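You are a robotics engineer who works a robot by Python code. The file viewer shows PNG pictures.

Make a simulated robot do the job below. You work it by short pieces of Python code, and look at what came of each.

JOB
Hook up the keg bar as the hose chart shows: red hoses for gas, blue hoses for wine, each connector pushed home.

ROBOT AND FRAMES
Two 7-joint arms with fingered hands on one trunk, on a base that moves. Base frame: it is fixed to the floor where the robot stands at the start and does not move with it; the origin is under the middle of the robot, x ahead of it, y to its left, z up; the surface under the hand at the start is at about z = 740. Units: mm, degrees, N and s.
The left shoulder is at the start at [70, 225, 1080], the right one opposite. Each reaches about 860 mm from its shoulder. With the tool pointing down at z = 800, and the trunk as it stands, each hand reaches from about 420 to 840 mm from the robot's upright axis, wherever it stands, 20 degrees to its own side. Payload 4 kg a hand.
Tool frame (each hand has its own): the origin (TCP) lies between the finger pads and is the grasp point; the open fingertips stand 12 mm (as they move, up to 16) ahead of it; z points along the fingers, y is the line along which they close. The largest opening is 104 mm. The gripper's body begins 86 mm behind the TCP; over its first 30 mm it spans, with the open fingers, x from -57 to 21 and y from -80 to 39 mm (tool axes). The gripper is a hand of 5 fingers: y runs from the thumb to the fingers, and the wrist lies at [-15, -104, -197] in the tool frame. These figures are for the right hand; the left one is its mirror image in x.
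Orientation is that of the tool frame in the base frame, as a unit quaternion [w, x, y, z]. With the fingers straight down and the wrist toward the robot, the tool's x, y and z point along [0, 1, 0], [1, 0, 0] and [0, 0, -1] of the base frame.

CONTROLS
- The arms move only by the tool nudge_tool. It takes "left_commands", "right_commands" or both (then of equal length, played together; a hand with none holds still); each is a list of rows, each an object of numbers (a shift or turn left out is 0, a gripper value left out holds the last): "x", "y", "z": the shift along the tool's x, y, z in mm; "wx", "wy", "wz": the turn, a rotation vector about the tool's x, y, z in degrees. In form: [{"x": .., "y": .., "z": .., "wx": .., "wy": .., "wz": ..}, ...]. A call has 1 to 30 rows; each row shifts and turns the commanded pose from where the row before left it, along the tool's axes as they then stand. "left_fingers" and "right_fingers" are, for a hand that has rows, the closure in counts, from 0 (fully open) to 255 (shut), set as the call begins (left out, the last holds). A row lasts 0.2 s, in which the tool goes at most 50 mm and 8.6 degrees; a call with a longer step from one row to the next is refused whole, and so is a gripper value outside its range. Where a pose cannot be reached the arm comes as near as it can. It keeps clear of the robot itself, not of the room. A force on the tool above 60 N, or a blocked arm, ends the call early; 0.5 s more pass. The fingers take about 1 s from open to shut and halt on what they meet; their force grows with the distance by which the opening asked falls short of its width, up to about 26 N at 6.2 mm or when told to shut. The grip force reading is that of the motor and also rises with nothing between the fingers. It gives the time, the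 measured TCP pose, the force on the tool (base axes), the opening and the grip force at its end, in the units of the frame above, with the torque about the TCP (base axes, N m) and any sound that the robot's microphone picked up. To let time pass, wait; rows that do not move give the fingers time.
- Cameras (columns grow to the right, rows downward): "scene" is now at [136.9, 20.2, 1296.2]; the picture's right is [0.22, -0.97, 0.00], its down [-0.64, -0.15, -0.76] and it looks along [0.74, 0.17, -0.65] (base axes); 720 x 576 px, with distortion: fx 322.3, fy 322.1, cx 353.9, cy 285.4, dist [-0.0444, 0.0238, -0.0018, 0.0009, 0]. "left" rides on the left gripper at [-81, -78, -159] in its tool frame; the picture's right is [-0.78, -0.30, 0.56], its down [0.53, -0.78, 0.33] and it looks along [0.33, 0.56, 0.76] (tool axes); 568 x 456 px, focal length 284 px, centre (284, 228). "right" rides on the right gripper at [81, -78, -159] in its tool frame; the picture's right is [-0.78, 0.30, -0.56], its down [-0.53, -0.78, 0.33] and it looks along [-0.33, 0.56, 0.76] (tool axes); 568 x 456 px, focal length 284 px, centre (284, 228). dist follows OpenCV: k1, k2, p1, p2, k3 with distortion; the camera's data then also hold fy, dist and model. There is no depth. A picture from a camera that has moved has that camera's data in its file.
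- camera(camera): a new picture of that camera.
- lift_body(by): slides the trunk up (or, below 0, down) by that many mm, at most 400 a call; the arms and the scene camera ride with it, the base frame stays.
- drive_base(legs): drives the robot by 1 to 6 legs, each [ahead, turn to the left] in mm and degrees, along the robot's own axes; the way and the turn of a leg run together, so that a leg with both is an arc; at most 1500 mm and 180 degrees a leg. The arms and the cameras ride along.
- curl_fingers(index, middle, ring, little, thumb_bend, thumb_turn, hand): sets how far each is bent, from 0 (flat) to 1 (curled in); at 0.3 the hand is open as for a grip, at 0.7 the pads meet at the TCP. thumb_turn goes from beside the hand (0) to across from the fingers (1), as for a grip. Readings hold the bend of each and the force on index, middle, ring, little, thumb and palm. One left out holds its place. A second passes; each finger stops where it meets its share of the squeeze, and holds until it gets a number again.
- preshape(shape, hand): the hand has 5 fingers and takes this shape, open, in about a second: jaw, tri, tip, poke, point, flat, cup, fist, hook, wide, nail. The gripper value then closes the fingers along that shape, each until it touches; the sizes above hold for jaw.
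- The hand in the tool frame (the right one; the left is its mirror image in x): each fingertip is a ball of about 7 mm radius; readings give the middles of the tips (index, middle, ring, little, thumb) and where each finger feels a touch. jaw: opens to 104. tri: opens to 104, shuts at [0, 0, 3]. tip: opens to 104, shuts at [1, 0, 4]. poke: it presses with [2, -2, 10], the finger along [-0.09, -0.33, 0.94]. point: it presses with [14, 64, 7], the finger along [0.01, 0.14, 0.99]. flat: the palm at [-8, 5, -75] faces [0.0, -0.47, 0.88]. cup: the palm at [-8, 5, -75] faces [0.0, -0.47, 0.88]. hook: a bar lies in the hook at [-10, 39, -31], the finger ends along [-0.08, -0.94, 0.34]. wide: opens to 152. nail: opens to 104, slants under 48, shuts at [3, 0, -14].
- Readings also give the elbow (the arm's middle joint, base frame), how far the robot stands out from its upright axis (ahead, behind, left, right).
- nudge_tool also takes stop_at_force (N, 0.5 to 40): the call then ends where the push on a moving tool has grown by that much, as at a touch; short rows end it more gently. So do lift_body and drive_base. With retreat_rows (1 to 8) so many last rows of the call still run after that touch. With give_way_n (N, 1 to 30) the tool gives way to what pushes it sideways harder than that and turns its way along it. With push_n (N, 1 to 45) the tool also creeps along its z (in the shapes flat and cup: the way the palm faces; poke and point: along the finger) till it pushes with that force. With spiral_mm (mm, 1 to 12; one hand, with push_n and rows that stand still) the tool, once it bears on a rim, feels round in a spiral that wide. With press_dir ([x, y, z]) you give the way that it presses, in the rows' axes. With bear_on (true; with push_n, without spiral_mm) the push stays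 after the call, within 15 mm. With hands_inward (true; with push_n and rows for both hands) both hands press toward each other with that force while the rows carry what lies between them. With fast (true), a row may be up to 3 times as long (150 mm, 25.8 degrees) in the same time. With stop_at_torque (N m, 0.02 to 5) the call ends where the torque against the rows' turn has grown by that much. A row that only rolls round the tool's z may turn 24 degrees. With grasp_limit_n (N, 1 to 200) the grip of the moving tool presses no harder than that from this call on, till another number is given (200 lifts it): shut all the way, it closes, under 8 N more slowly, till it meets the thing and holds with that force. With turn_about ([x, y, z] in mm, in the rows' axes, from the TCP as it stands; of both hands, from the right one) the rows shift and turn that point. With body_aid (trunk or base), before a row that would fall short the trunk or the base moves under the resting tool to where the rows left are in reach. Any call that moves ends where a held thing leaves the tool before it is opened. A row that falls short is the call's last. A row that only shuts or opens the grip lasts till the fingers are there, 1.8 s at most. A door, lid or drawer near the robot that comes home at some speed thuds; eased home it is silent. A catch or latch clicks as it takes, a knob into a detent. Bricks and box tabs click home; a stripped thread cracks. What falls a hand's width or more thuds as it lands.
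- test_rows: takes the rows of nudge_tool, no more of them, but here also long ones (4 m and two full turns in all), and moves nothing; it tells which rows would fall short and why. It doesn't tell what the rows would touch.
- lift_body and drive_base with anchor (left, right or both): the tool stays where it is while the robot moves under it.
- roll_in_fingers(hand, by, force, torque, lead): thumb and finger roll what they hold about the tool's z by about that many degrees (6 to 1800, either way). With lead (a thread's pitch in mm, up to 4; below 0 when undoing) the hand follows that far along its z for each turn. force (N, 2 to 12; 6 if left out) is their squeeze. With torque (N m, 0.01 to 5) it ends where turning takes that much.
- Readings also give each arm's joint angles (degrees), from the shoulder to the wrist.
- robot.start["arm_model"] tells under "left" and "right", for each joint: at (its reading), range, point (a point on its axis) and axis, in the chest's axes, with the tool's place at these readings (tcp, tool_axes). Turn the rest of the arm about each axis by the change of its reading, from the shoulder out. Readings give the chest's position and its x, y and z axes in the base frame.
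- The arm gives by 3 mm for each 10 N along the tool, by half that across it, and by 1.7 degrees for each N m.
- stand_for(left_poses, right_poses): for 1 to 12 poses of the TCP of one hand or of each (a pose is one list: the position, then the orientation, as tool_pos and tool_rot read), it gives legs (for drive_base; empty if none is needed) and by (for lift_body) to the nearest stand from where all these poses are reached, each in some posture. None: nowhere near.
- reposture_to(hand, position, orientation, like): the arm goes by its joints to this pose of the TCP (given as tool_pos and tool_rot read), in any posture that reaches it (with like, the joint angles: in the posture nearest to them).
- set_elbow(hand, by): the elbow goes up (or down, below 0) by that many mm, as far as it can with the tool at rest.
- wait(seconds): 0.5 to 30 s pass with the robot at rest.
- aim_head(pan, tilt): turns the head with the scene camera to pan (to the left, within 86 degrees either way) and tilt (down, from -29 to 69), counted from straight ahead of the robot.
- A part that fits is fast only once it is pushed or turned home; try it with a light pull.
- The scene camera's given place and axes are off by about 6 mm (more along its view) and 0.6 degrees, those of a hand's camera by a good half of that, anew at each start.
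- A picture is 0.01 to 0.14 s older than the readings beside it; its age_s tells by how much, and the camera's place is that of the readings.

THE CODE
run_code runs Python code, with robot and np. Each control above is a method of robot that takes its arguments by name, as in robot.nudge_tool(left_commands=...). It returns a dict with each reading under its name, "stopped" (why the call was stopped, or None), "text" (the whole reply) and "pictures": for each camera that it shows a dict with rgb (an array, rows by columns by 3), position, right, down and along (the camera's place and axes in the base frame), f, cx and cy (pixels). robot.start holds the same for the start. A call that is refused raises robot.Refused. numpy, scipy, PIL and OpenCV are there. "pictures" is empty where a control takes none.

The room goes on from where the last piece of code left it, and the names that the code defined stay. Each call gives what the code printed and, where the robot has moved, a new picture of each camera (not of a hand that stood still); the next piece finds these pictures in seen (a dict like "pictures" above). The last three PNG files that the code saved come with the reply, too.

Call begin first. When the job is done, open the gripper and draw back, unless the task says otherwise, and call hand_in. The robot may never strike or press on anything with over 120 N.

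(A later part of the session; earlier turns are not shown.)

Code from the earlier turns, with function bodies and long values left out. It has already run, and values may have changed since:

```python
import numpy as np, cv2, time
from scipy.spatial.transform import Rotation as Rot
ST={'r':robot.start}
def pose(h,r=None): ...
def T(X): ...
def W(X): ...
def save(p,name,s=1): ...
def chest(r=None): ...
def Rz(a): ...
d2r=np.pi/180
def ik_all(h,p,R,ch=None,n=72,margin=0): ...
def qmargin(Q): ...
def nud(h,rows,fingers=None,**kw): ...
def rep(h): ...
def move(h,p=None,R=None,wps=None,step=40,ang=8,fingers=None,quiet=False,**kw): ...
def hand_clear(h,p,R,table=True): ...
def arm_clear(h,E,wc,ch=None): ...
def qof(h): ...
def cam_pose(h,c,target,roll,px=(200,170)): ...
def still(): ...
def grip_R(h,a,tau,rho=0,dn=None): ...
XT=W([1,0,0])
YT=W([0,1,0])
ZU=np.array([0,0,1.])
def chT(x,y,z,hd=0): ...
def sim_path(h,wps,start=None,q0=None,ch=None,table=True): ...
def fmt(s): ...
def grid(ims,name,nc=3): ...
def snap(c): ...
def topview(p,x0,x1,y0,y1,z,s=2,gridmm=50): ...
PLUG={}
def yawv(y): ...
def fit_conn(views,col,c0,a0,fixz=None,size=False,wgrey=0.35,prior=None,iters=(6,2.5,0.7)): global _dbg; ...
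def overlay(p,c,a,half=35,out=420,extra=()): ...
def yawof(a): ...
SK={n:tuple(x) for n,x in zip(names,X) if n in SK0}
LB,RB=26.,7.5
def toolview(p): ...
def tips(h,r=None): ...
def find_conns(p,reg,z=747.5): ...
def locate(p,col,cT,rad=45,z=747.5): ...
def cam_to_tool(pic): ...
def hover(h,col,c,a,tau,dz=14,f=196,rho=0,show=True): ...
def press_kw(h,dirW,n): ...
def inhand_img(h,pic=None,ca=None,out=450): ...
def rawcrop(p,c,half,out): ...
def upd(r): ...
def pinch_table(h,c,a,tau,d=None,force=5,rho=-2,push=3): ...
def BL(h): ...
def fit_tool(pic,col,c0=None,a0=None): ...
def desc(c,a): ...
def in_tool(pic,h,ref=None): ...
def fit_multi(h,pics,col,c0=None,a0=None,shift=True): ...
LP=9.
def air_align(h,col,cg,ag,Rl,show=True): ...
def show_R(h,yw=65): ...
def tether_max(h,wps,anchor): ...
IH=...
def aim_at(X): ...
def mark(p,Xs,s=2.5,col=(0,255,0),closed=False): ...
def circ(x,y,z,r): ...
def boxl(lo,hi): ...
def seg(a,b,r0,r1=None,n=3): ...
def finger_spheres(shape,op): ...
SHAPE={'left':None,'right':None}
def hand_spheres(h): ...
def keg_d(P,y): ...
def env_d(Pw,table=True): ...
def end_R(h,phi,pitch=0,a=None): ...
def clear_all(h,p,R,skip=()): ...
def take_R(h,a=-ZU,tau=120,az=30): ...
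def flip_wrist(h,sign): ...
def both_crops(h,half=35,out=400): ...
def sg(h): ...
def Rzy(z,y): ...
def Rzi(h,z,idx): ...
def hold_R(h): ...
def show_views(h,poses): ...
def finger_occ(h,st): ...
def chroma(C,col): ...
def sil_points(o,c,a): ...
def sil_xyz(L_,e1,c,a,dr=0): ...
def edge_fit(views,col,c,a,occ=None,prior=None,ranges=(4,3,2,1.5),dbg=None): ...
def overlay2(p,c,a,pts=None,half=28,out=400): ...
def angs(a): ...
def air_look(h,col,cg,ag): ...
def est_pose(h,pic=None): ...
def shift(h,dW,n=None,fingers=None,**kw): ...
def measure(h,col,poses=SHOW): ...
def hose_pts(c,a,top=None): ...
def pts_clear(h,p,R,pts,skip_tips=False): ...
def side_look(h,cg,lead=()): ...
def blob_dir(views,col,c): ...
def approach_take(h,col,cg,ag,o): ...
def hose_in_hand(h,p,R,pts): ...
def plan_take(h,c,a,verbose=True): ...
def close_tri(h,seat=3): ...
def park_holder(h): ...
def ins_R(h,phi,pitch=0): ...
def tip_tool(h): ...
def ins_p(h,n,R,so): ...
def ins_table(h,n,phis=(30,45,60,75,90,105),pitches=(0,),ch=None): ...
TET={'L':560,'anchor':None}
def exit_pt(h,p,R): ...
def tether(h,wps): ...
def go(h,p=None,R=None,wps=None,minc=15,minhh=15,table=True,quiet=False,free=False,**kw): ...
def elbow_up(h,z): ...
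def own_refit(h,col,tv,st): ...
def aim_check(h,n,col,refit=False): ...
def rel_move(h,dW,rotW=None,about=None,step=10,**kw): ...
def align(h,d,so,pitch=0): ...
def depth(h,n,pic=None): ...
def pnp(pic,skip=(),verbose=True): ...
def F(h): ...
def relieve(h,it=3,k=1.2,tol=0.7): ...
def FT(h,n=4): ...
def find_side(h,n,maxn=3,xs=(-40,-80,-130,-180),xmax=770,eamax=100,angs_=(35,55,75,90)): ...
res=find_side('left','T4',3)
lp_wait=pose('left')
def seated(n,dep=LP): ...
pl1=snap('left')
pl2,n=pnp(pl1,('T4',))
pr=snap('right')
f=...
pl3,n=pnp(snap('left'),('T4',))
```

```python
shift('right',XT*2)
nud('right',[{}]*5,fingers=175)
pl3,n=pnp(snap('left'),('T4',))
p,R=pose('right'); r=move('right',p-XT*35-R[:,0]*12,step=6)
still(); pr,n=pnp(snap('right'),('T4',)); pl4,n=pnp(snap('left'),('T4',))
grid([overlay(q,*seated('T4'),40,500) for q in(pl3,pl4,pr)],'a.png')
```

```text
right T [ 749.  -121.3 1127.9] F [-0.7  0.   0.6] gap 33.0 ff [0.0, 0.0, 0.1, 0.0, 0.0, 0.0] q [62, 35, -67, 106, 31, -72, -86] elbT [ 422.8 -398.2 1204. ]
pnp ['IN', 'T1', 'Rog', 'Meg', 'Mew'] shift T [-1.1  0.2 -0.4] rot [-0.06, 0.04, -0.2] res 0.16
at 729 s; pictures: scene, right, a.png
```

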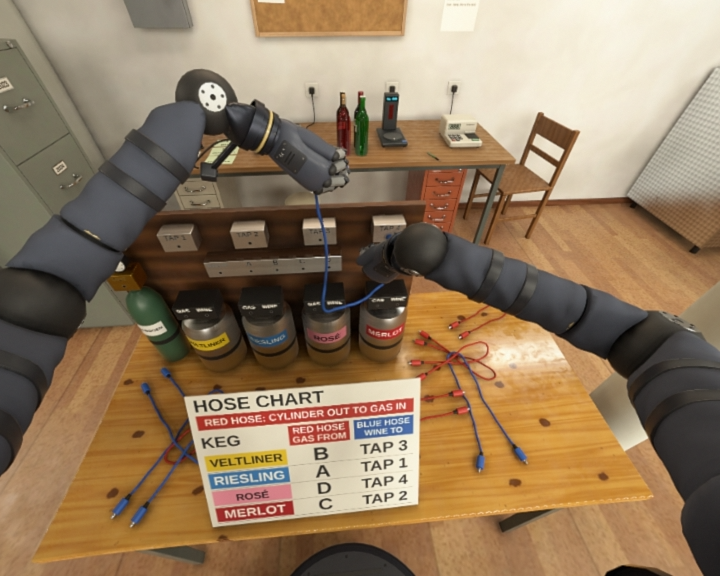

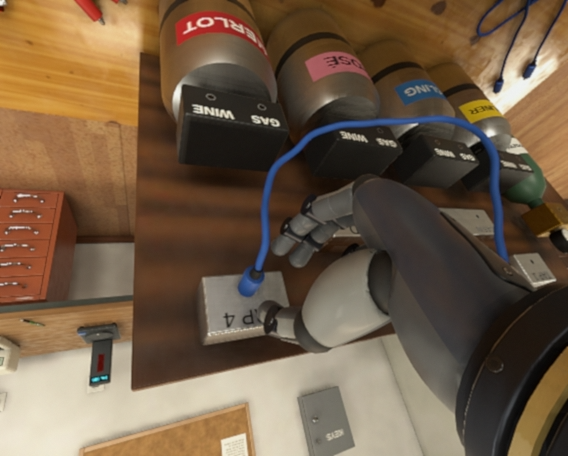

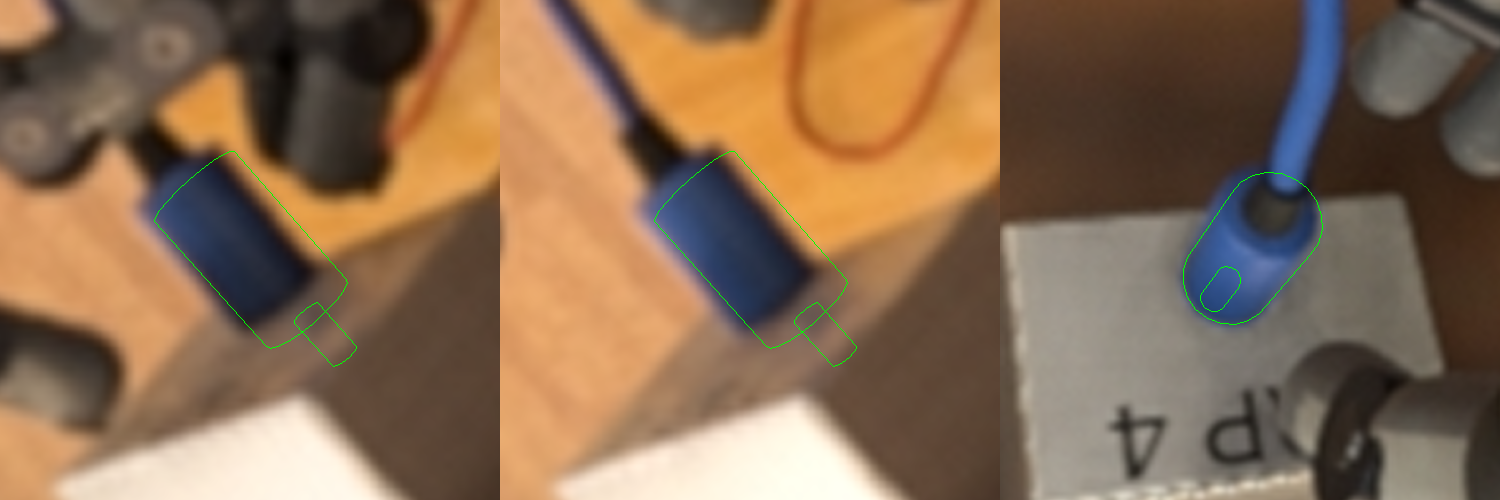

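```python
PLUG['T4']='blue'; TET['anchor']='T4'
go('left',lp_wait[0],lp_wait[1],step=20,ang=6)
p,R=pose('right'); go('right',p+W([-40,0,30]),free=True,minc=0)
TETL=TET['L']; TET['L']=0
def side_inspect(h,n,side,cands=None):
    S0=W(SK[n])-XT*8; out=[]; cur=pose(h)
    for dx in(-15,-40):
      for ang in(20,45,70,90):
        for dist in(170,220):
            c=S0+XT*dx+dist*(YT*side*np.sin(ang*d2r)+ZU*np.cos(ang*d2r))
            for px in((70,70),(60,228),(80,390),(284,50),(450,50),(170,150)):
                for roll in range(0,360,20):
                    p,R=cam_pose(h,c,S0,roll,px); ea=Rot.from_matrix(cur[1].T@R).magnitude()/d2r
                    if ea>130 or hand_clear(h,p,R)[0]<30: continue
                    Q,E,wc=ik_all(h,p,R,margin=10,n=24);Q=Q[Q[:,5]<-15]
                    if len(Q): out.append((np.abs(Q-qof(h)).max(1).min()*0.5+ea*.3-dx*0.5+dist*.2,p,R,dx,ang,dist,px))
    out.sort(key=lambda t:t[0])
    for o in out[:30]:
        for wps in([(o[1],o[2])],[(cur[0]+[0,0,120],cur[1]),(o[1]+[0,0,60],o[2]),(o[1],o[2])]):
            s=sim_path(h,wps)
            if s['fail'] is None and s['jump']<20 and s['hand'][0]>18 and s['hh']>25 and s['self']>15 and s['arm']>25: print(T(o[1]),o[3:],fmt(s)); return wps
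wps=side_inspect('right','T4',-1); TET['L']=TETL
```

```text
left T [ 668.7  118.2 1231.3] F [ 0.8  1.1 -0.5] gap 0.3 ff [6.2, 1.7, 0.0, 0.1, 5.0, 0.0] q [75, 41, -66, 124, 48, -82, -83] elbT [ 422.5  433.3 1271.5]
right T [ 709.4 -123.6 1158. ] F [0.3 1.2 0.3] gap 33.0 ff [0.0, 0.0, 0.0, 0.0, 0.0, 0.1] q [63, 37, -66, 116, 33, -79, -82] elbT [ 419.  -409.2 1215.1]
[ 802.7   -6.2 1207.2] (-15, 20, 170, (70, 70)) hand 30 taps#28 arm 170 self 135 hh 98 jump 12 m 20 fail None q [76, 12, -45, 53, 87, -86, -152]
at 732 s; pictures: scene, right, left
```

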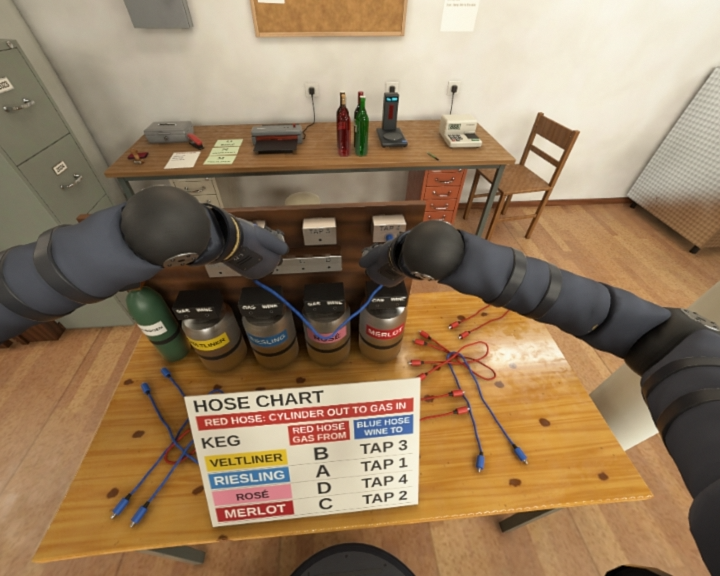

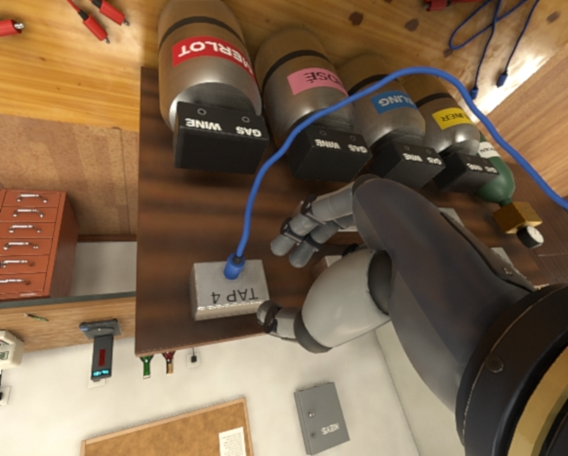

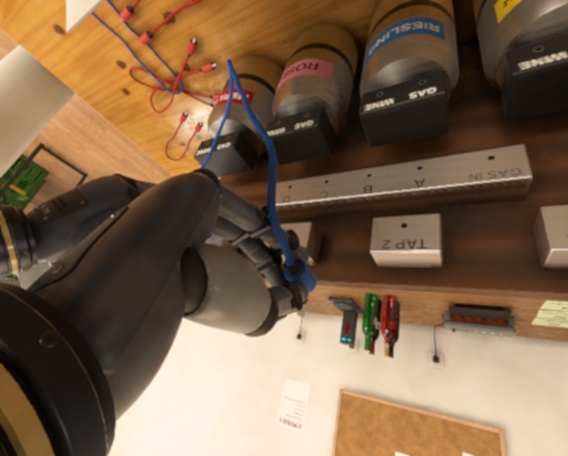

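```python
go('right',wps=wps,free=True,step=25); still(); pr,n=pnp(snap('right'))
dbg={};c,a,inf=edge_fit([pr],'blue',*seated('T4'),prior=lambda c,a:np.r_[(T(c)[1:]-np.array(SK['T4'][1:]))*2,(a-XT)*30],dbg=dbg); print(T(c-W(SK['T4'])),T(a),inf)
grid([rawcrop(pr,W(SK['T4'])-XT*10,40,600),overlay2(pr,*seated('T4'),dbg.get(0),40,600)],'a.png')
```

```text
right T [ 802.3   -4.7 1206.7] F [ 0.1  0.4 -0.5] gap 33.0 ff [0.1, 0.0, 0.0, 0.0, 0.1, 0.0] q [79, 14, -54, 54, 95, -82, -152] elbT [ 490.7 -287.7 1279.3]
[-12.9   0.3   0.4] [1.  0.  0.1] {'n': [34], 'rms': 0.1, 'sd': [0.1, 0.1, 0.4, 0.5, 1.4]}
at 736 s; pictures: scene, right, a.png
```

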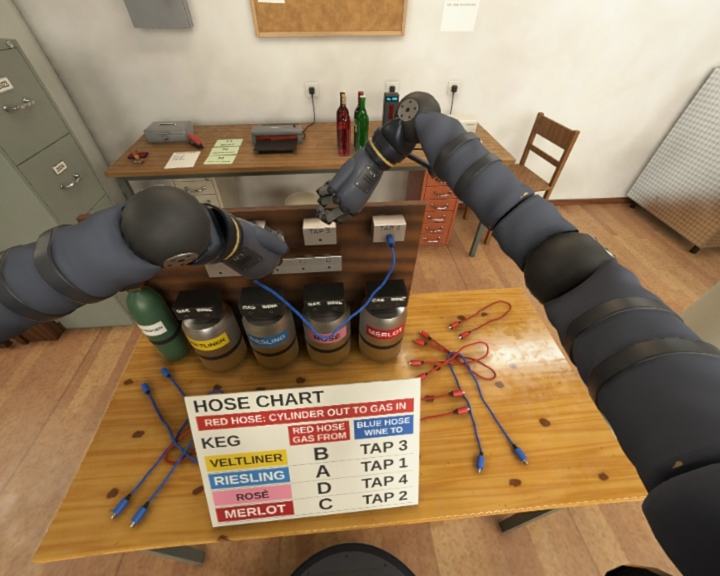

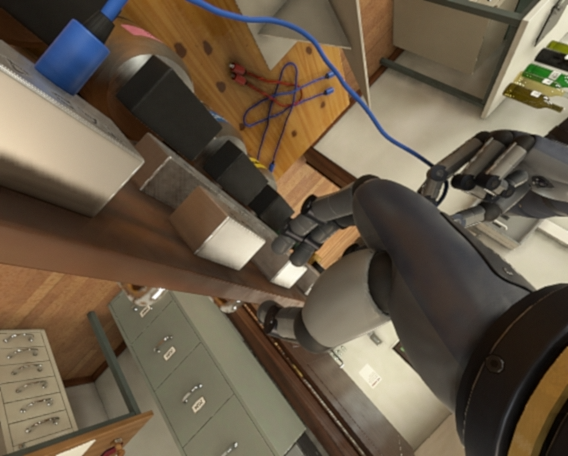

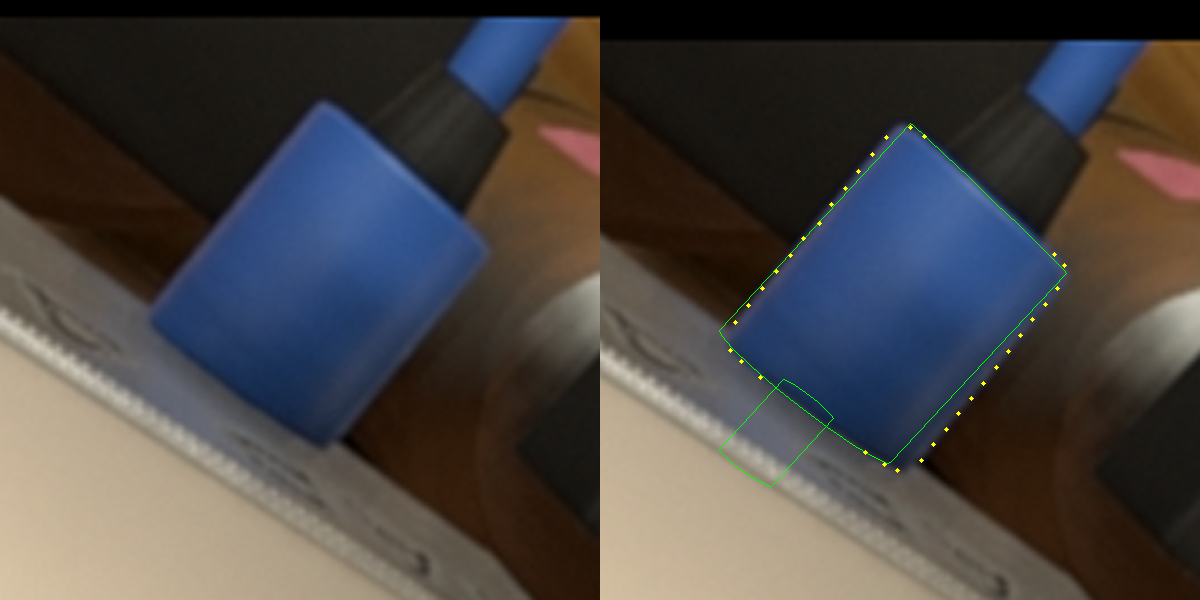

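```python
RB=7.8
go('right',wps=[(pose('right')[0]+W([-60,-80,80]),pose('right')[1]),(W([640,-400,1280]),end_R('right',30,20))],free=True,step=35)
R=ins_R('left',78,2)
wps=[(ins_p('left','Row',R,45)+[0,0,130],R),(ins_p('left','Row',R,30)+[0,0,30],R),(ins_p('left','Row',R,24),R)]
print(fmt(sim_path('left',wps)))
go('left',wps=wps[:1],step=20,ang=6); elbow_up('left',1270)
go('left',wps=wps[1:],step=15,ang=6,minc=12)
d,J=aim_check('left','Row','blue'); save(J,'a.png')
```

```text
right T [ 638.8 -399.5 1278.7] F [-0.1 -0.8 -0.3] gap 33.0 ff [0.0, 0.0, 0.0, 0.0, 0.1, 0.0] q [45, 93, -32, 108, 120, -49, -130] elbT [ 176.3 -554.6 1346.9]
hand 27 chart#3 arm 51 self 112 hh 292 jump 4 m 21 fail None q [60, 11, -94, 90, 18, -76, -75]
left T [ 659.7  -12.6 1091.7] F [ 0.4  0.6 -1.1] gap 0.3 ff [6.1, 1.5, 0.1, 0.0, 5.1, 0.1] q [70, 13, -86, 105, 29, -92, -77] elbT [ 477.1  279.2 1218.9]
left T [ 660.1  -13.3 1092.5] F [ 1.1 -0.3 -0.3] gap 0.3 ff [6.1, 1.5, 0.1, 0.1, 5.3, 0.0] q [81, 12, -98, 105, 37, -86, -68] elbT [ 492.4  279.  1280.4]
left T [683.2  -9.7 964. ] F [-0.4  0.2  0.4] gap 0.3 ff [6.1, 1.4, 0.0, 0.0, 5.2, 0.0] q [69, 10, -106, 90, 24, -72, -66] elbT [ 476.   264.  1209.7]
own refit dc [-1.1  0.7  0.1] ax 11.1 ay -5.1 (was ax 9.3 ay -8.2) {'n': [22], 'rms': 0.29, 'sd': [0.2, 0.3, 0.4, 1.2, 0.7]}
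hole score 0.92 seen offset (right,up) 0.4 -0.9 | tip->hole T [23.6 -0.5 -1. ] | axis yaw -0.2 pitch up -2.0
at 746 s; pictures: scene, right, left, a.png
```

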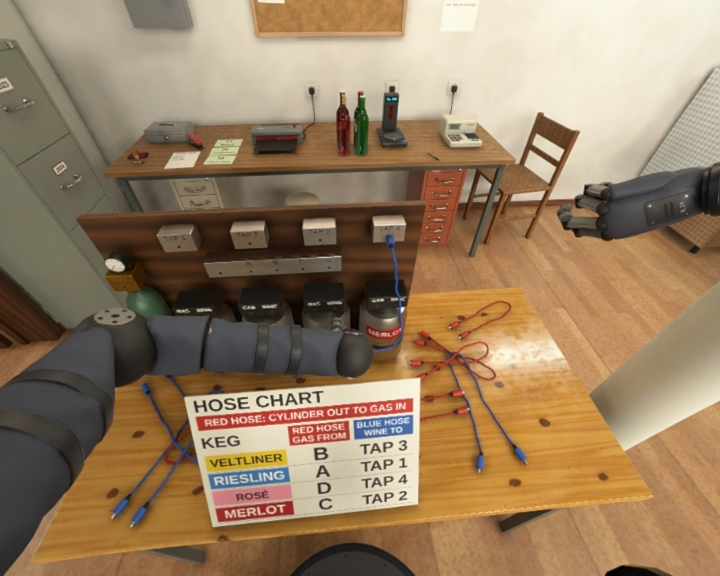

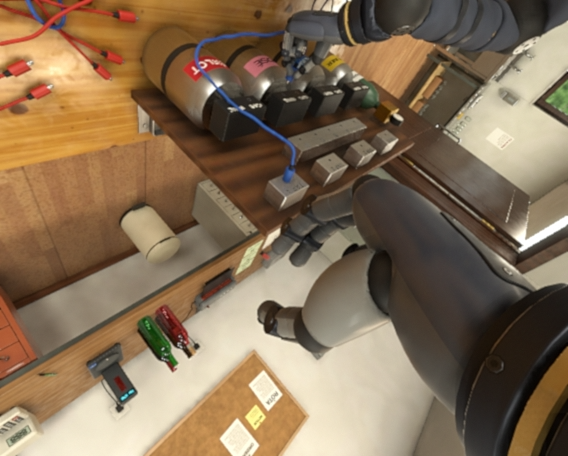

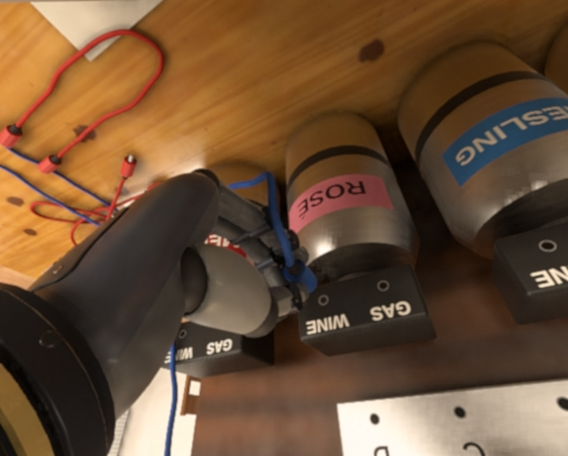

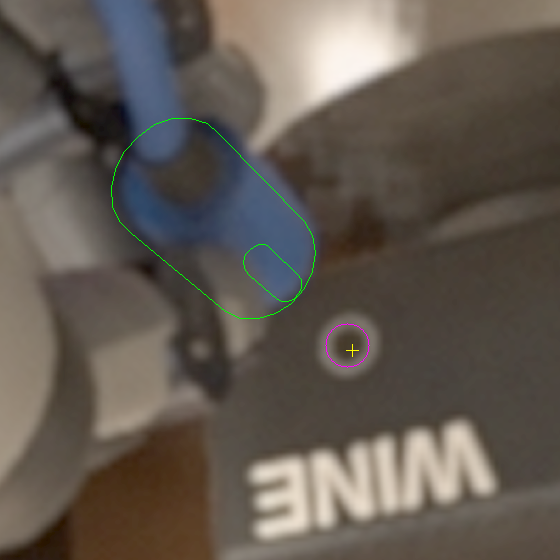

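```python
d,J=aim_check('left','Row','blue',refit=True)
align('left',d,12,1)
d,J=aim_check('left','Row','blue')
align('left',d,3,1); depth('left','Row')
nud('left',[{}]*2,fingers=255,grasp_limit_n=12)
r=shift('left',XT*10,n=10,stop_at_force=3); depth('left','Row')
r=nud('left',[{}]*8,**press_kw('left',XT,5)); print(F('left')); depth('left','Row')
pl1=snap('left'); grid([J,overlay(toolview(pl1),*IH['left'],38,560)],'a.png')
```

```text
own refit dc [-1.   0.7  0.1] ax 11.0 ay -5.5 (was ax 9.3 ay -8.2) {'n': [22], 'rms': 0.2, 'sd': [0.2, 0.3, 0.4, 1.2, 0.6]}
hole score 0.92 seen offset (right,up) 0.4 -0.9 | tip->hole T [23.9 -0.5  0.7] | axis yaw -2.5 pitch up -4.2
own refit dc [-0.1  0.   0.1] ax 11.6 ay -3.3 (was ax 11.0 ay -5.5) {'n': [23], 'rms': 0.21, 'sd': [0.2, 0.2, 0.3, 1.0, 0.5]}
hole score 0.81 seen offset (right,up) 0.1 -0.6 | tip->hole T [10.9  0.3 -0.1] | axis yaw 0.3 pitch up -0.6
Row tip rel hole [-1.2  0.2 -1.4] F [-0.1  0.3 -0.5] gap 0.3 [6.1, 1.4, 0.0, 0.0, 5.2, 0.1]
STOPPED: stopped in row 7 (left hand): the force on the tool changed by as much as was asked; the commanded pose now li
Row tip rel hole [ 0.7  0.4 -1.4] F [-1.7  0.4  0.1] gap 0.0 [10.1, 0.0, 0.0, 0.0, 11.5, 0.1]
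[-3.3  0.5  1.1]
Row tip rel hole [ 3.5 -1.1 -0.2] F [-2.9 -0.2  0.9] gap 0.4 [10.9, 0.0, 0.1, 0.1, 12.6, 0.1]
at 753 s; pictures: scene, left, a.png
```

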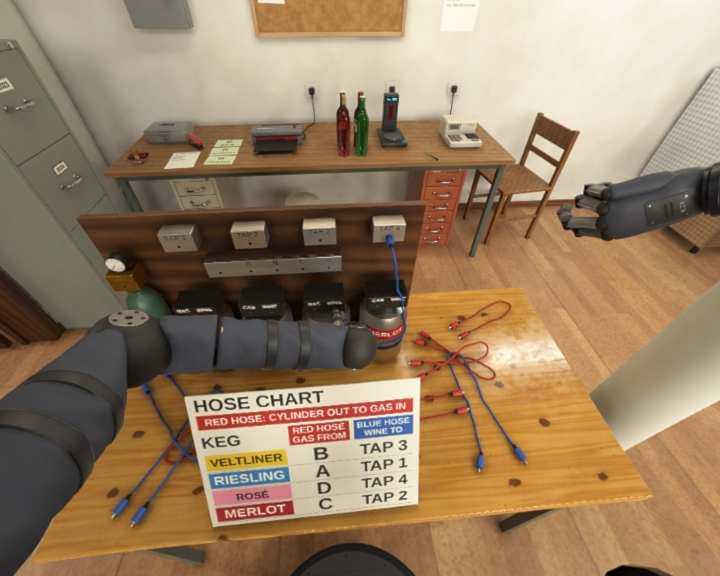

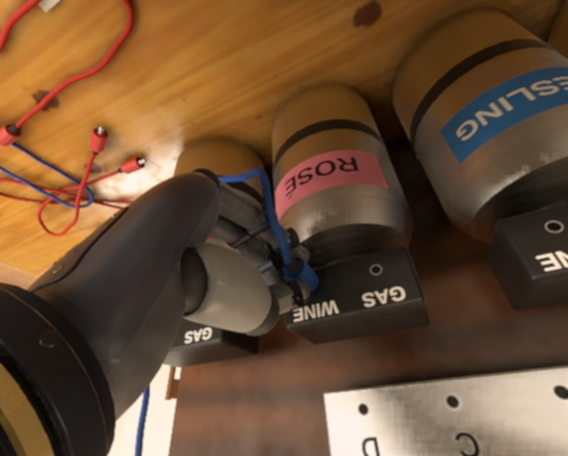

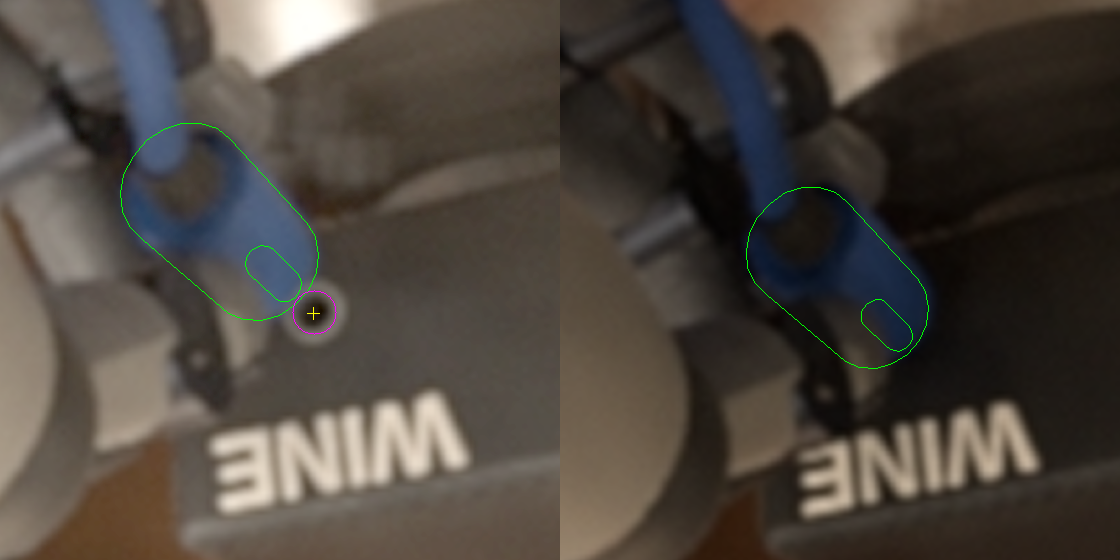

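```python
def heard(r): return [l for l in r['text'].split('\n') if l.startswith('heard')]
nud('left',[{}]*5,**press_kw('left',XT,6)); print(relieve('left',2)); depth('left','Row')
nud('left',[{}]*2,fingers=255,grasp_limit_n=20)
r=nud('left',[{}]*8,**press_kw('left',XT,20)); depth('left','Row'); print(heard(r))
f=F('left'); print(f)
if f[0]<-5: shift('left',XT*(f[0]+3)/1.7); print(F('left')); depth('left','Row')
pl1=snap('left'); pl2,n=pnp(pl1,('Row',)); grid([overlay(toolview(pl1),*IH['left'],38,560),overlay(pl2,*seated('Row'),38,560)],'a.png')
```

```text
[-5.1  0.8  0.5]
Row tip rel hole [5.2 0.8 0.5] F [-4.5  0.7  1. ] gap 0.5 [10.5, 0.0, 0.0, 0.1, 12.8, 0.0]
>> heard: snap
Row tip rel hole [13.5 -1.8  2.2] F [-15.6  -0.6   4. ] gap 0.0 [17.2, 0.0, 0.0, 0.0, 21.6, 0.0]
['heard: snap']
[-14.2  -1.4   3.7]
[-4.5 -3.3  2.5]
Row tip rel hole [13.7 -2.9  1.3] F [-3.5 -2.4  2.7] gap 0.0 [18.9, 0.0, 0.0, 0.0, 25.9, 0.0]
pnp ['C', 'D', 'Rog'] shift T [1.5 1.3 1.6] rot [0.01, 0.01, 0.09] res 0.11
at 763 s; pictures: scene, left, a.png
```

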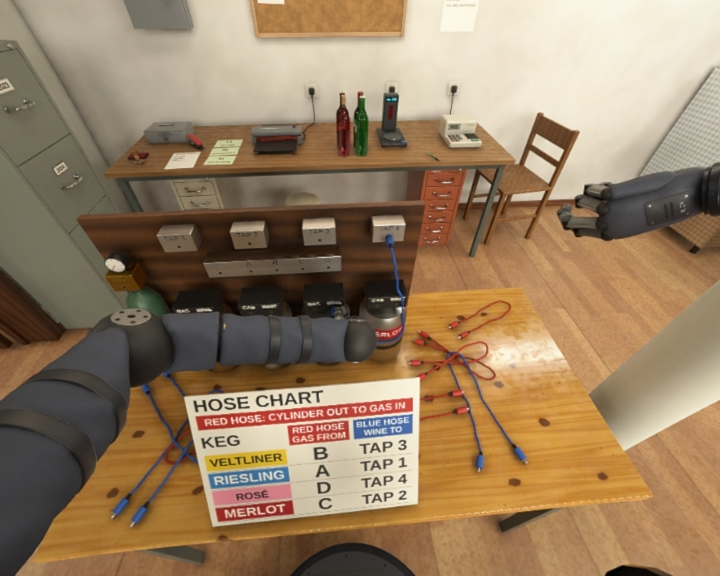

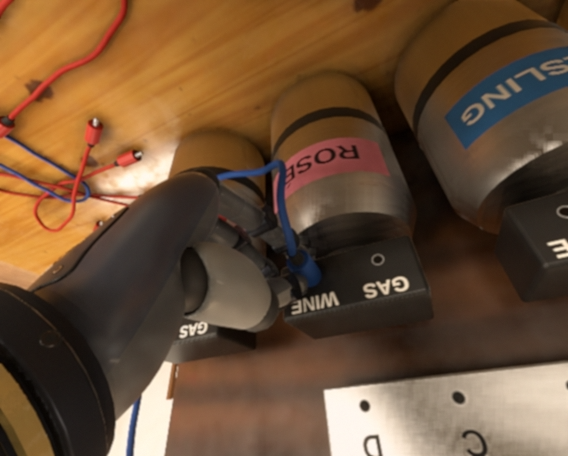

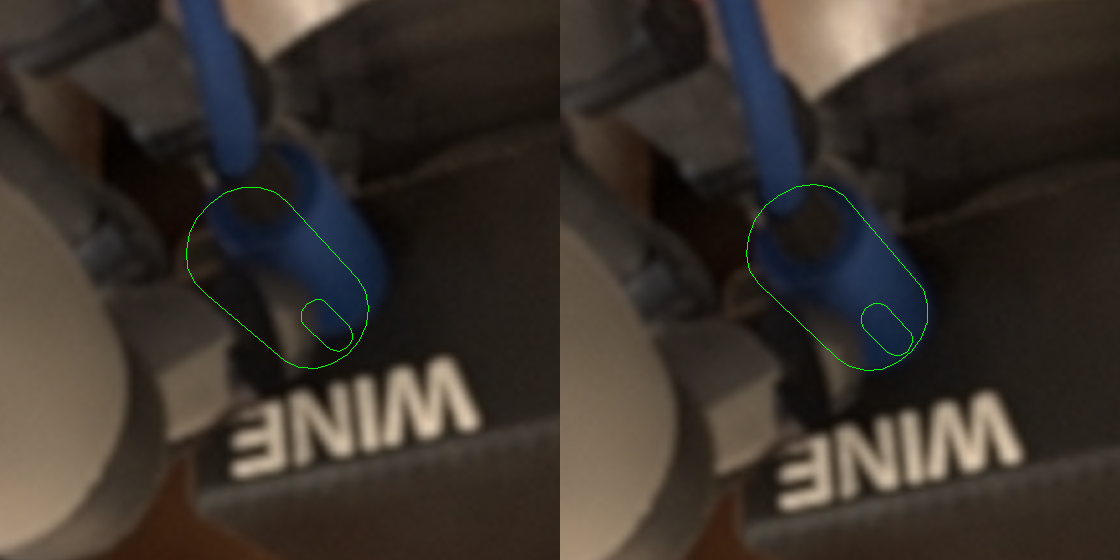

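```python
def pull_test(h,n):
    nud(h,[{}]*2,fingers=255,grasp_limit_n=8); f=relieve(h,2); back=0
    for i in range(4):
        s=np.clip((3.5-f[0])/1.6,1,4); shift(h,-XT*s); back+=s; f=F(h)
        if f[0]>2.5: break
    print('pull',f,'after %.1f mm'%back); depth(h,n); shift(h,XT*max(f[0],0)/1.6); return f[0]>2
def release(h,n,col,back=25,side=30):
    nud(h,[{}]*5,fingers=178); PLUG[n]=col
    p,R=pose(h); ix=R[:,0]*sg(h); ix=ix-XT*(ix@XT); ix/=np.linalg.norm(ix)
    r=move(h,wps=[(p-XT*back*0.5-ix*side*0.2,R),(p-XT*back-ix*side+ZU*4,R)],step=6,stop_at_force=4); return r
def check_seat(pic,n,col,half=38,out=450):
    pic,k=pnp(pic); dbg={}
    try:
        c,a,inf=edge_fit([pic],col,*seated(n),prior=lambda c,a:np.r_[(T(c)[1:]-np.array(SK[n][1:]))*4,(a-XT)*40],dbg=dbg,ranges=(3,2,1.5))
        print(n,'gap to face %.1f'%(-LB/2-T(c-W(SK[n]))[0]),inf)
    except Exception as e: print(e)
    J=overlay2(pic,*seated(n),dbg.get(0),half,out)
    return (255*(J/255.)**0.65).astype(np.uint8) if J.mean()<70 else J
print(pull_test('left','Row')); release('left','Row','blue'); TET['L']=0;TET['anchor']=None
still(); save(check_seat(snap('left'),'Row','blue'),'a.png')
```

```text
pull [ 2.8 -2.9 -0.8] after 5.9 mm
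Row tip rel hole [13.  -3.5  0.7] F [ 2.5 -3.2 -0.9] gap 0.0 [8.8, 0.1, 0.0, 0.0, 9.4, 0.0]
True
left T [694.3 -44.1 973.5] F [-0.7 -0.1  0.9] gap 32.0 ff [0.0, 0.0, 0.0, 0.1, 0.0, 0.0] q [68, 3, -104, 83, 22, -75, -65] elbT [ 474.6  223.6 1206.1]
pnp ['C', 'D', 'Rog'] shift T [ 0.5 -0.3  1. ] rot [-0.01, -0.02, 0.15] res 0.1
Row gap to face -0.6 {'n': [37], 'rms': 0.07, 'sd': [0.6, 0.1, 0.3, 0.3, 0.7]}
at 774 s; pictures: scene, left, a.png
```

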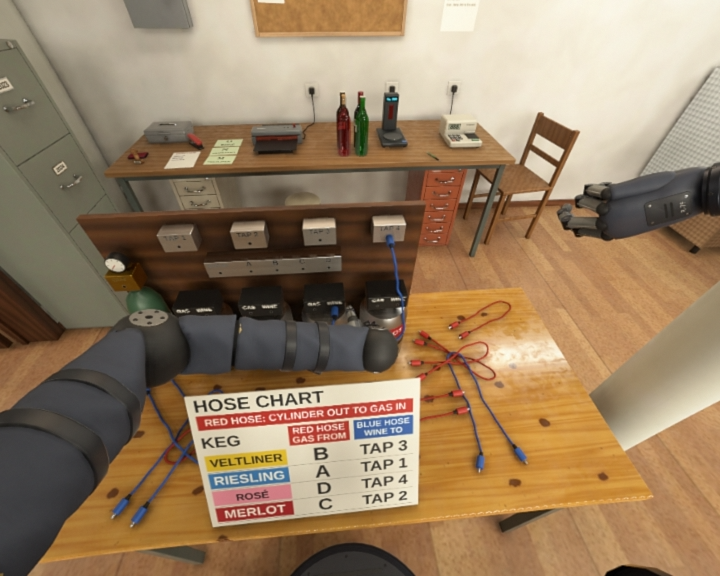

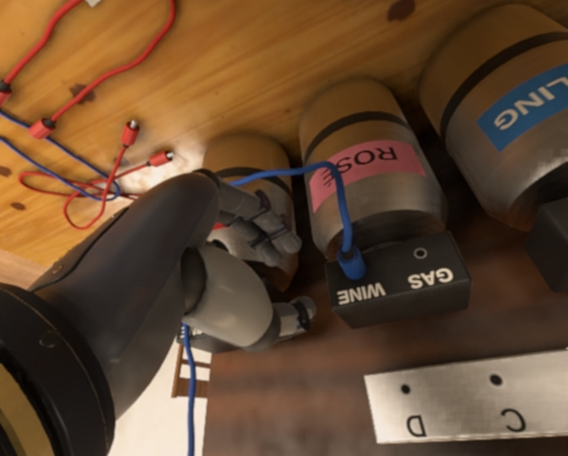

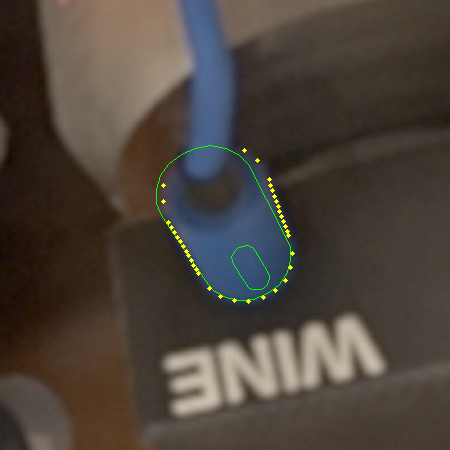

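```python
p,R=pose('left'); go('left',p+W([-12,0,70]),minc=5,step=12,stop_at_force=4); go('left',wps=[(p+W([-40,60,220]),R),(W([640,330,1280]),end_R('left',30,20))],step=35)
IH0={'left':(np.array([-1.5,0,8]),np.array([.16,-.1,.98])),'right':(np.array([1.5,0,8]),np.array([-.16,-.1,.98]))}
IH.update({h:(c,a/np.linalg.norm(a)) for h,(c,a) in IH0.items()})
def ins_best(h,n,ch):
    best=None
    for phi in((72,82) if n[-1] in 'gw' else (30,45,60,75)):
        R=ins_R(h,phi,2 if n[-1] in 'gw' else 0); ms=[]
        for so in(-12,30):
            Q,E,wc=ik_all(h,ins_p(h,n,R,so),R,ch,margin=3,n=48);k=Q[:,5]<-15
            if not k.any(): ms.append(-1);continue
            d,ds=arm_clear(h,E[k],wc,ch); ok=(d>25)&(ds>25); ms.append(qmargin(Q[k][ok]).max() if ok.any() else -1)
        if best is None or min(ms)>best[0]: best=(int(min(ms)),phi)
    return best
for pair in[('Rog','D'),('C','Meg'),('Rig','A'),('A','Rig'),('Veg','B'),('OUT','IN'),('T1','Riw'),('Vew','T3'),('T2','Mew')]:
    print(pair,[(hd,ins_best('left',pair[0],chT(100,0,1330,hd)),ins_best('right',pair[1],chT(100,0,1330,hd))) for hd in(0,12,24)])
upd(robot.aim_head(pan=0,tilt=45))
```

```text
left T [ 682.2  -43.2 1043.8] F [ 0.  -0.4  0.5] gap 32.0 ff [0.1, 0.0, 0.0, 0.1, 0.1, 0.0] q [74, 5, -100, 93, 28, -83, -67] elbT [ 483.   238.6 1235.5]
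left T [ 640.8  331.2 1282.2] F [-0.6 -0.3 -0.6] gap 31.9 ff [0.0, 0.0, 0.0, 0.0, 0.0, 0.1] q [76, 85, -60, 116, 105, -49, -112] elbT [ 212.1  552.2 1329.9]
('Rog', 'D') [(0, (42, 72), (47, 30)), (12, (27, 72), (40, 75)), (24, (12, 72), (32, 75))]
('C', 'Meg') [(0, (44, 60), (41, 82)), (12, (39, 30), (32, 82)), (24, (21, 30), (23, 82))]
('Rig', 'A') [(0, (36, 82), (18, 30)), (12, (46, 82), (35, 30)), (24, (33, 72), (48, 45))]
('A', 'Rig') [(0, (41, 30), (-1, 72)), (12, (52, 30), (17, 72)), (24, (34, 30), (33, 72))]
('Veg', 'B') [(0, (38, 72), (28, 30)), (12, (47, 72), (45, 30)), (24, (47, 72), (43, 60))]
('OUT', 'IN') [(0, (45, 75), (3, 30)), (12, (40, 75), (22, 30)), (24, (27, 75), (40, 30))]
('T1', 'Riw') [(0, (39, 45), (10, 72)), (12, (47, 60), (27, 72)), (24, (44, 60), (34, 72))]
('Vew', 'T3') [(0, (36, 72), (43, 45)), (12, (45, 82), (39, 75)), (24, (43, 72), (28, 75))]
('T2', 'Mew') [(0, (34, 75), (38, 82)), (12, (45, 30), (29, 82)), (24, (36, 30), (21, 82))]
at 782 s; pictures: scene, left
```

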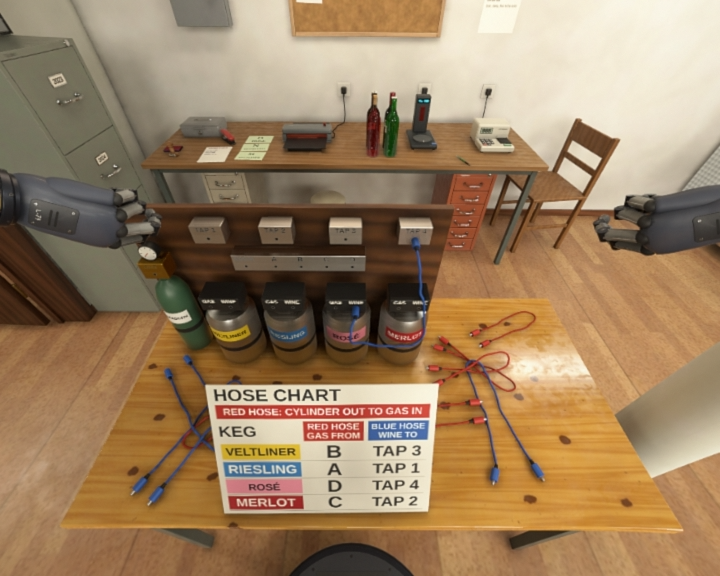

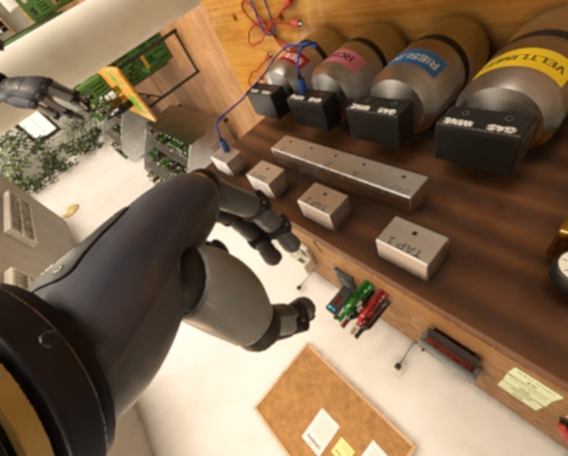

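```python
r=upd(robot.drive_base(legs=[[0,12]])); print(r['robot x, y, heading'],T(r['chest position']))
def RB_():
    c,Rc=chest(); return Rz(np.arctan2(Rc[1,0],Rc[0,0]))
def Bv(v): return RB_()@np.array(v,float)
def Bp(v):
    c=chest()[0]; return RB_()@(np.array(v,float)-[100,0,0])+[c[0],c[1],0]
def byaw(y): return Bv([np.cos(y*d2r),np.sin(y*d2r),0])
def trunk(z):
    dz=z-chest()[0][2]
    if abs(dz)>15: upd(robot.lift_body(by=float(dz)))
def down_R(h,yw): return grip_R(h,yawv(yw),0,0)
go('right',W([600,-360,1130]),grip_R('right',yawv(90),0,25),step=35)
go('left',Bp([560,400,1380]),pose('left')[1],step=35,quiet=True)
trunk(1230); upd(robot.preshape(shape='nail',hand='right'))
still(); pr=snap('right'); rep('right')
for o in find_conns(pr,(380,950,-600,-120)): print(o[0],T(o[1]),round(yawof(o[2])))
save(topview(pr,380,950,-600,-60,747.5,2,50),'a.png')
```

```text
[99.4, 18.9, 22.1] [  98.8   -0.4 1330. ]
right T [ 600.5 -359.9 1130.1] F [-1.2  0.  -1. ] gap 33.0 ff [0.0, 0.1, 0.0, 0.0, 0.0, 0.0] q [29, 85, -21, 107, 82, -88, 31] elbT [ 318.4 -516.9 1309.1]
right T [ 599.9 -360.6 1029.6] F [-0.4 -0.7  0.3] gap 96.1 ff [0.1, 0.0, 0.0, 0.0, 0.0, 0.1] q [30, 85, -22, 107, 82, -88, 31] elbT [ 319.6 -516.9 1207.1]
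red [ 825.3 -374.   747.5] 117
red [ 794.6 -271.   747.5] 42
red [ 786.  -392.8  747.5] 115
red [ 769.8 -249.5  747.5] 66
red [ 701.5 -223.6  747.5] 85
red [ 655.1 -228.   747.5] 117
red [ 602.3 -311.8  747.5] -84
red [ 555.7 -309.3  747.5] -82
blue [ 441.3 -414.   747.5] -162
blue [ 433.2 -315.1  747.5] 154
at 794 s; pictures: scene, right, left, a.png
```

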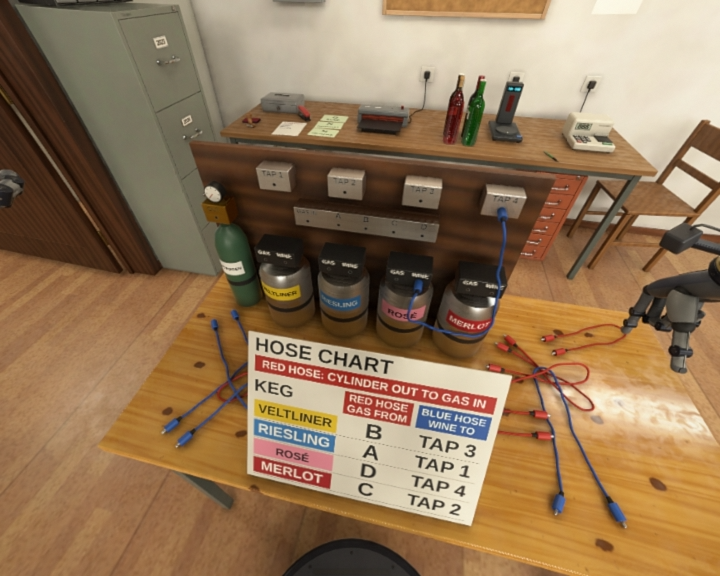

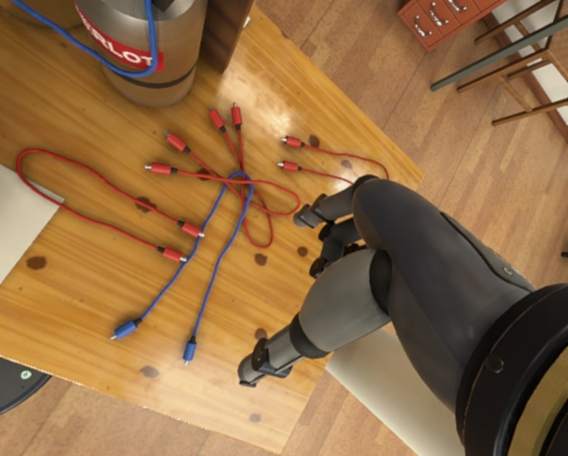

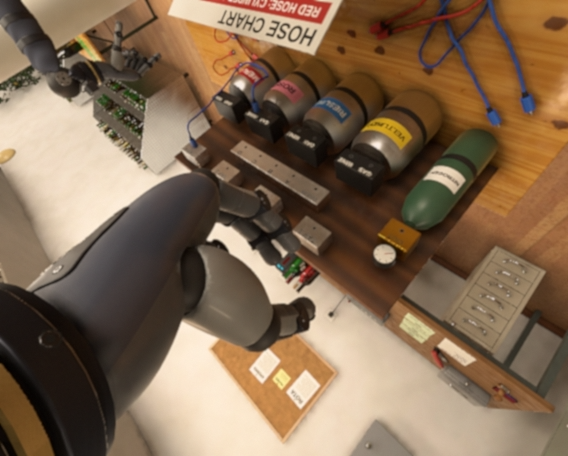

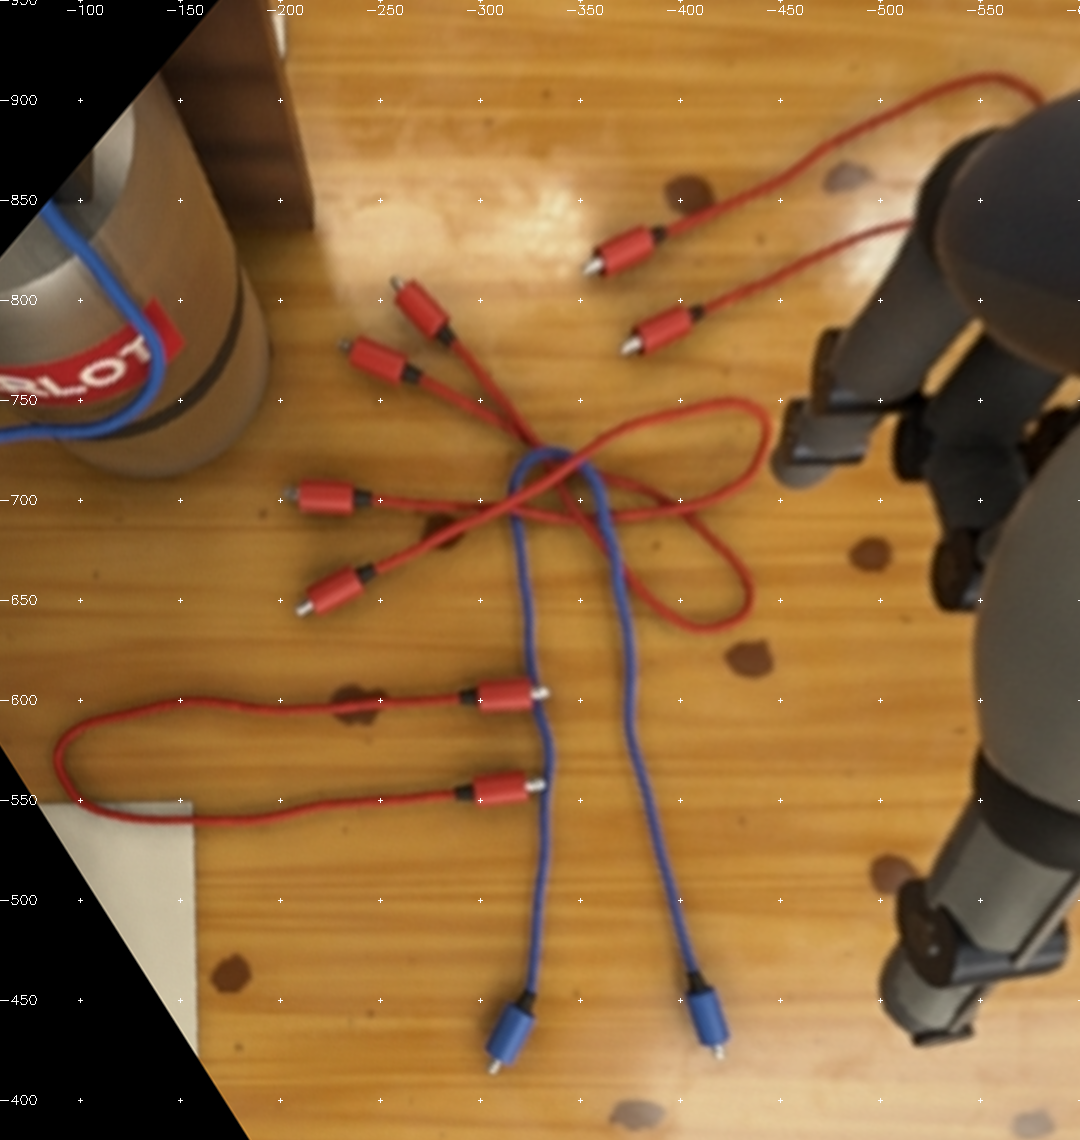

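```python
NP={}   # nail pinch: +1 pin toward the index side, -1 toward the little finger
def pick_options(h,c,a,ch=None):
    for flip in(1,-1):
        R=grip_R(h,a*flip,0,-2);p=c-R@BL(h); SHAPE[h]='nail'
        Q,E,wc=ik_all(h,p,R,ch,margin=3,n=72);s='flip %d hand %.0f %s'%(flip,*hand_clear(h,p,R,False)[:2]);SHAPE[h]=None
        for nm,k in(('neg',Q[:,5]<0),('pos',Q[:,5]>0)):
            if k.any():
                d,ds=arm_clear(h,E[k],wc,ch);i=np.argmax(np.minimum(qmargin(Q[k]),25)+np.minimum(d,60)*.5+np.minimum(ds,30)*.7);s+=' | %s m %d arm %d self %d %s'%(nm,qmargin(Q[k][i]),d[i],ds[i],np.round(Q[k][i]).astype(int).tolist())
        print(s)
def pick_hover(h,col,c,a,flip,lead=(),f=199,minc=15):
    R=grip_R(h,a*flip,0,-2); p=c-R@BL(h)
    go(h,wps=list(lead)+[(p+[0,0,110],R),(p+[0,0,35],R)],fingers=f,table=False,quiet=True,minc=minc,step=30)
    move(h,p+[0,0,17],R,step=8,quiet=True); return pick_look(h,col,c,a,flip)
def pick_look(h,col,c,a,flip):
    still();pic=snap(h);pc_,Rc=cam_to_tool(pic);oc=finger_occ(h,pic['st']);oc=(pc_+oc[0]@Rc.T,oc[1]);dbg={}
    c2,a2,e=fit_conn([pic],col,c,a,fixz=747.8,iters=(2.5,))
    c2,a2,inf=edge_fit([pic],col,c2,a2,oc,prior=lambda c,a:[(c[2]-747.8)*10,a[2]*300],dbg=dbg)
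    d=c2-(pc_+Rc@BL(h)); print('conn',T(c2),'yaw %.1f'%yawof(a2),inf,'offset along %.1f side %.1f z %.1f'%(d@a2,d@np.cross(ZU,a2),d[2]),'gap',ST['r'][h+'_finger_gap'])
    return c2,a2,d,overlay2(pic,c2,a2,dbg.get(0),55,550)
def pick_close(h,c,a,d,flip):
    pinch_table(h,c,a*flip,0,d,force=5); NP[h]=flip
    i1=rawcrop(toolview(snap(h)),BL(h),35,400)
    move(h,pose(h)[0]+[0,0,24],step=6,quiet=True); nud(h,[{}]*3,fingers=255,grasp_limit_n=9); upd(robot.wait(seconds=2)); rep(h); print(tips(h)[[0,4]].tolist())
    return [i1,rawcrop(toolview(snap(h)),BL(h),35,400)]
c1=W([555.7,-309.3,747.8]);a1=yawv(-83)
pick_options('right',c1,a1)
c1,a1,d,J=pick_hover('right','red',c1,a1,-1); save(J,'a.png')
```

```text
flip 1 hand 77 kegs | neg m 15 arm 75 self 184 [48, 51, -80, 71, 89, -96, -157] | pos m 27 arm 75 self 189 [62, 51, -103, 71, -79, 87, 22]
flip -1 hand 52 chart | neg m 35 arm 135 self 66 [-20, 13, 24, 109, 29, -56, -15] | pos m 11 arm 131 self 41 [-17, 6, 30, 109, -152, 60, 156]
conn [ 556.1 -309.5  747.8] yaw -83.0 {'n': [26], 'rms': 0.05, 'sd': [0.1, 0.1, 0.1, 0.5, 0.2]} offset along -0.1 side -1.1 z -16.7 gap 22.7
at 801 s; pictures: scene, right, a.png
```

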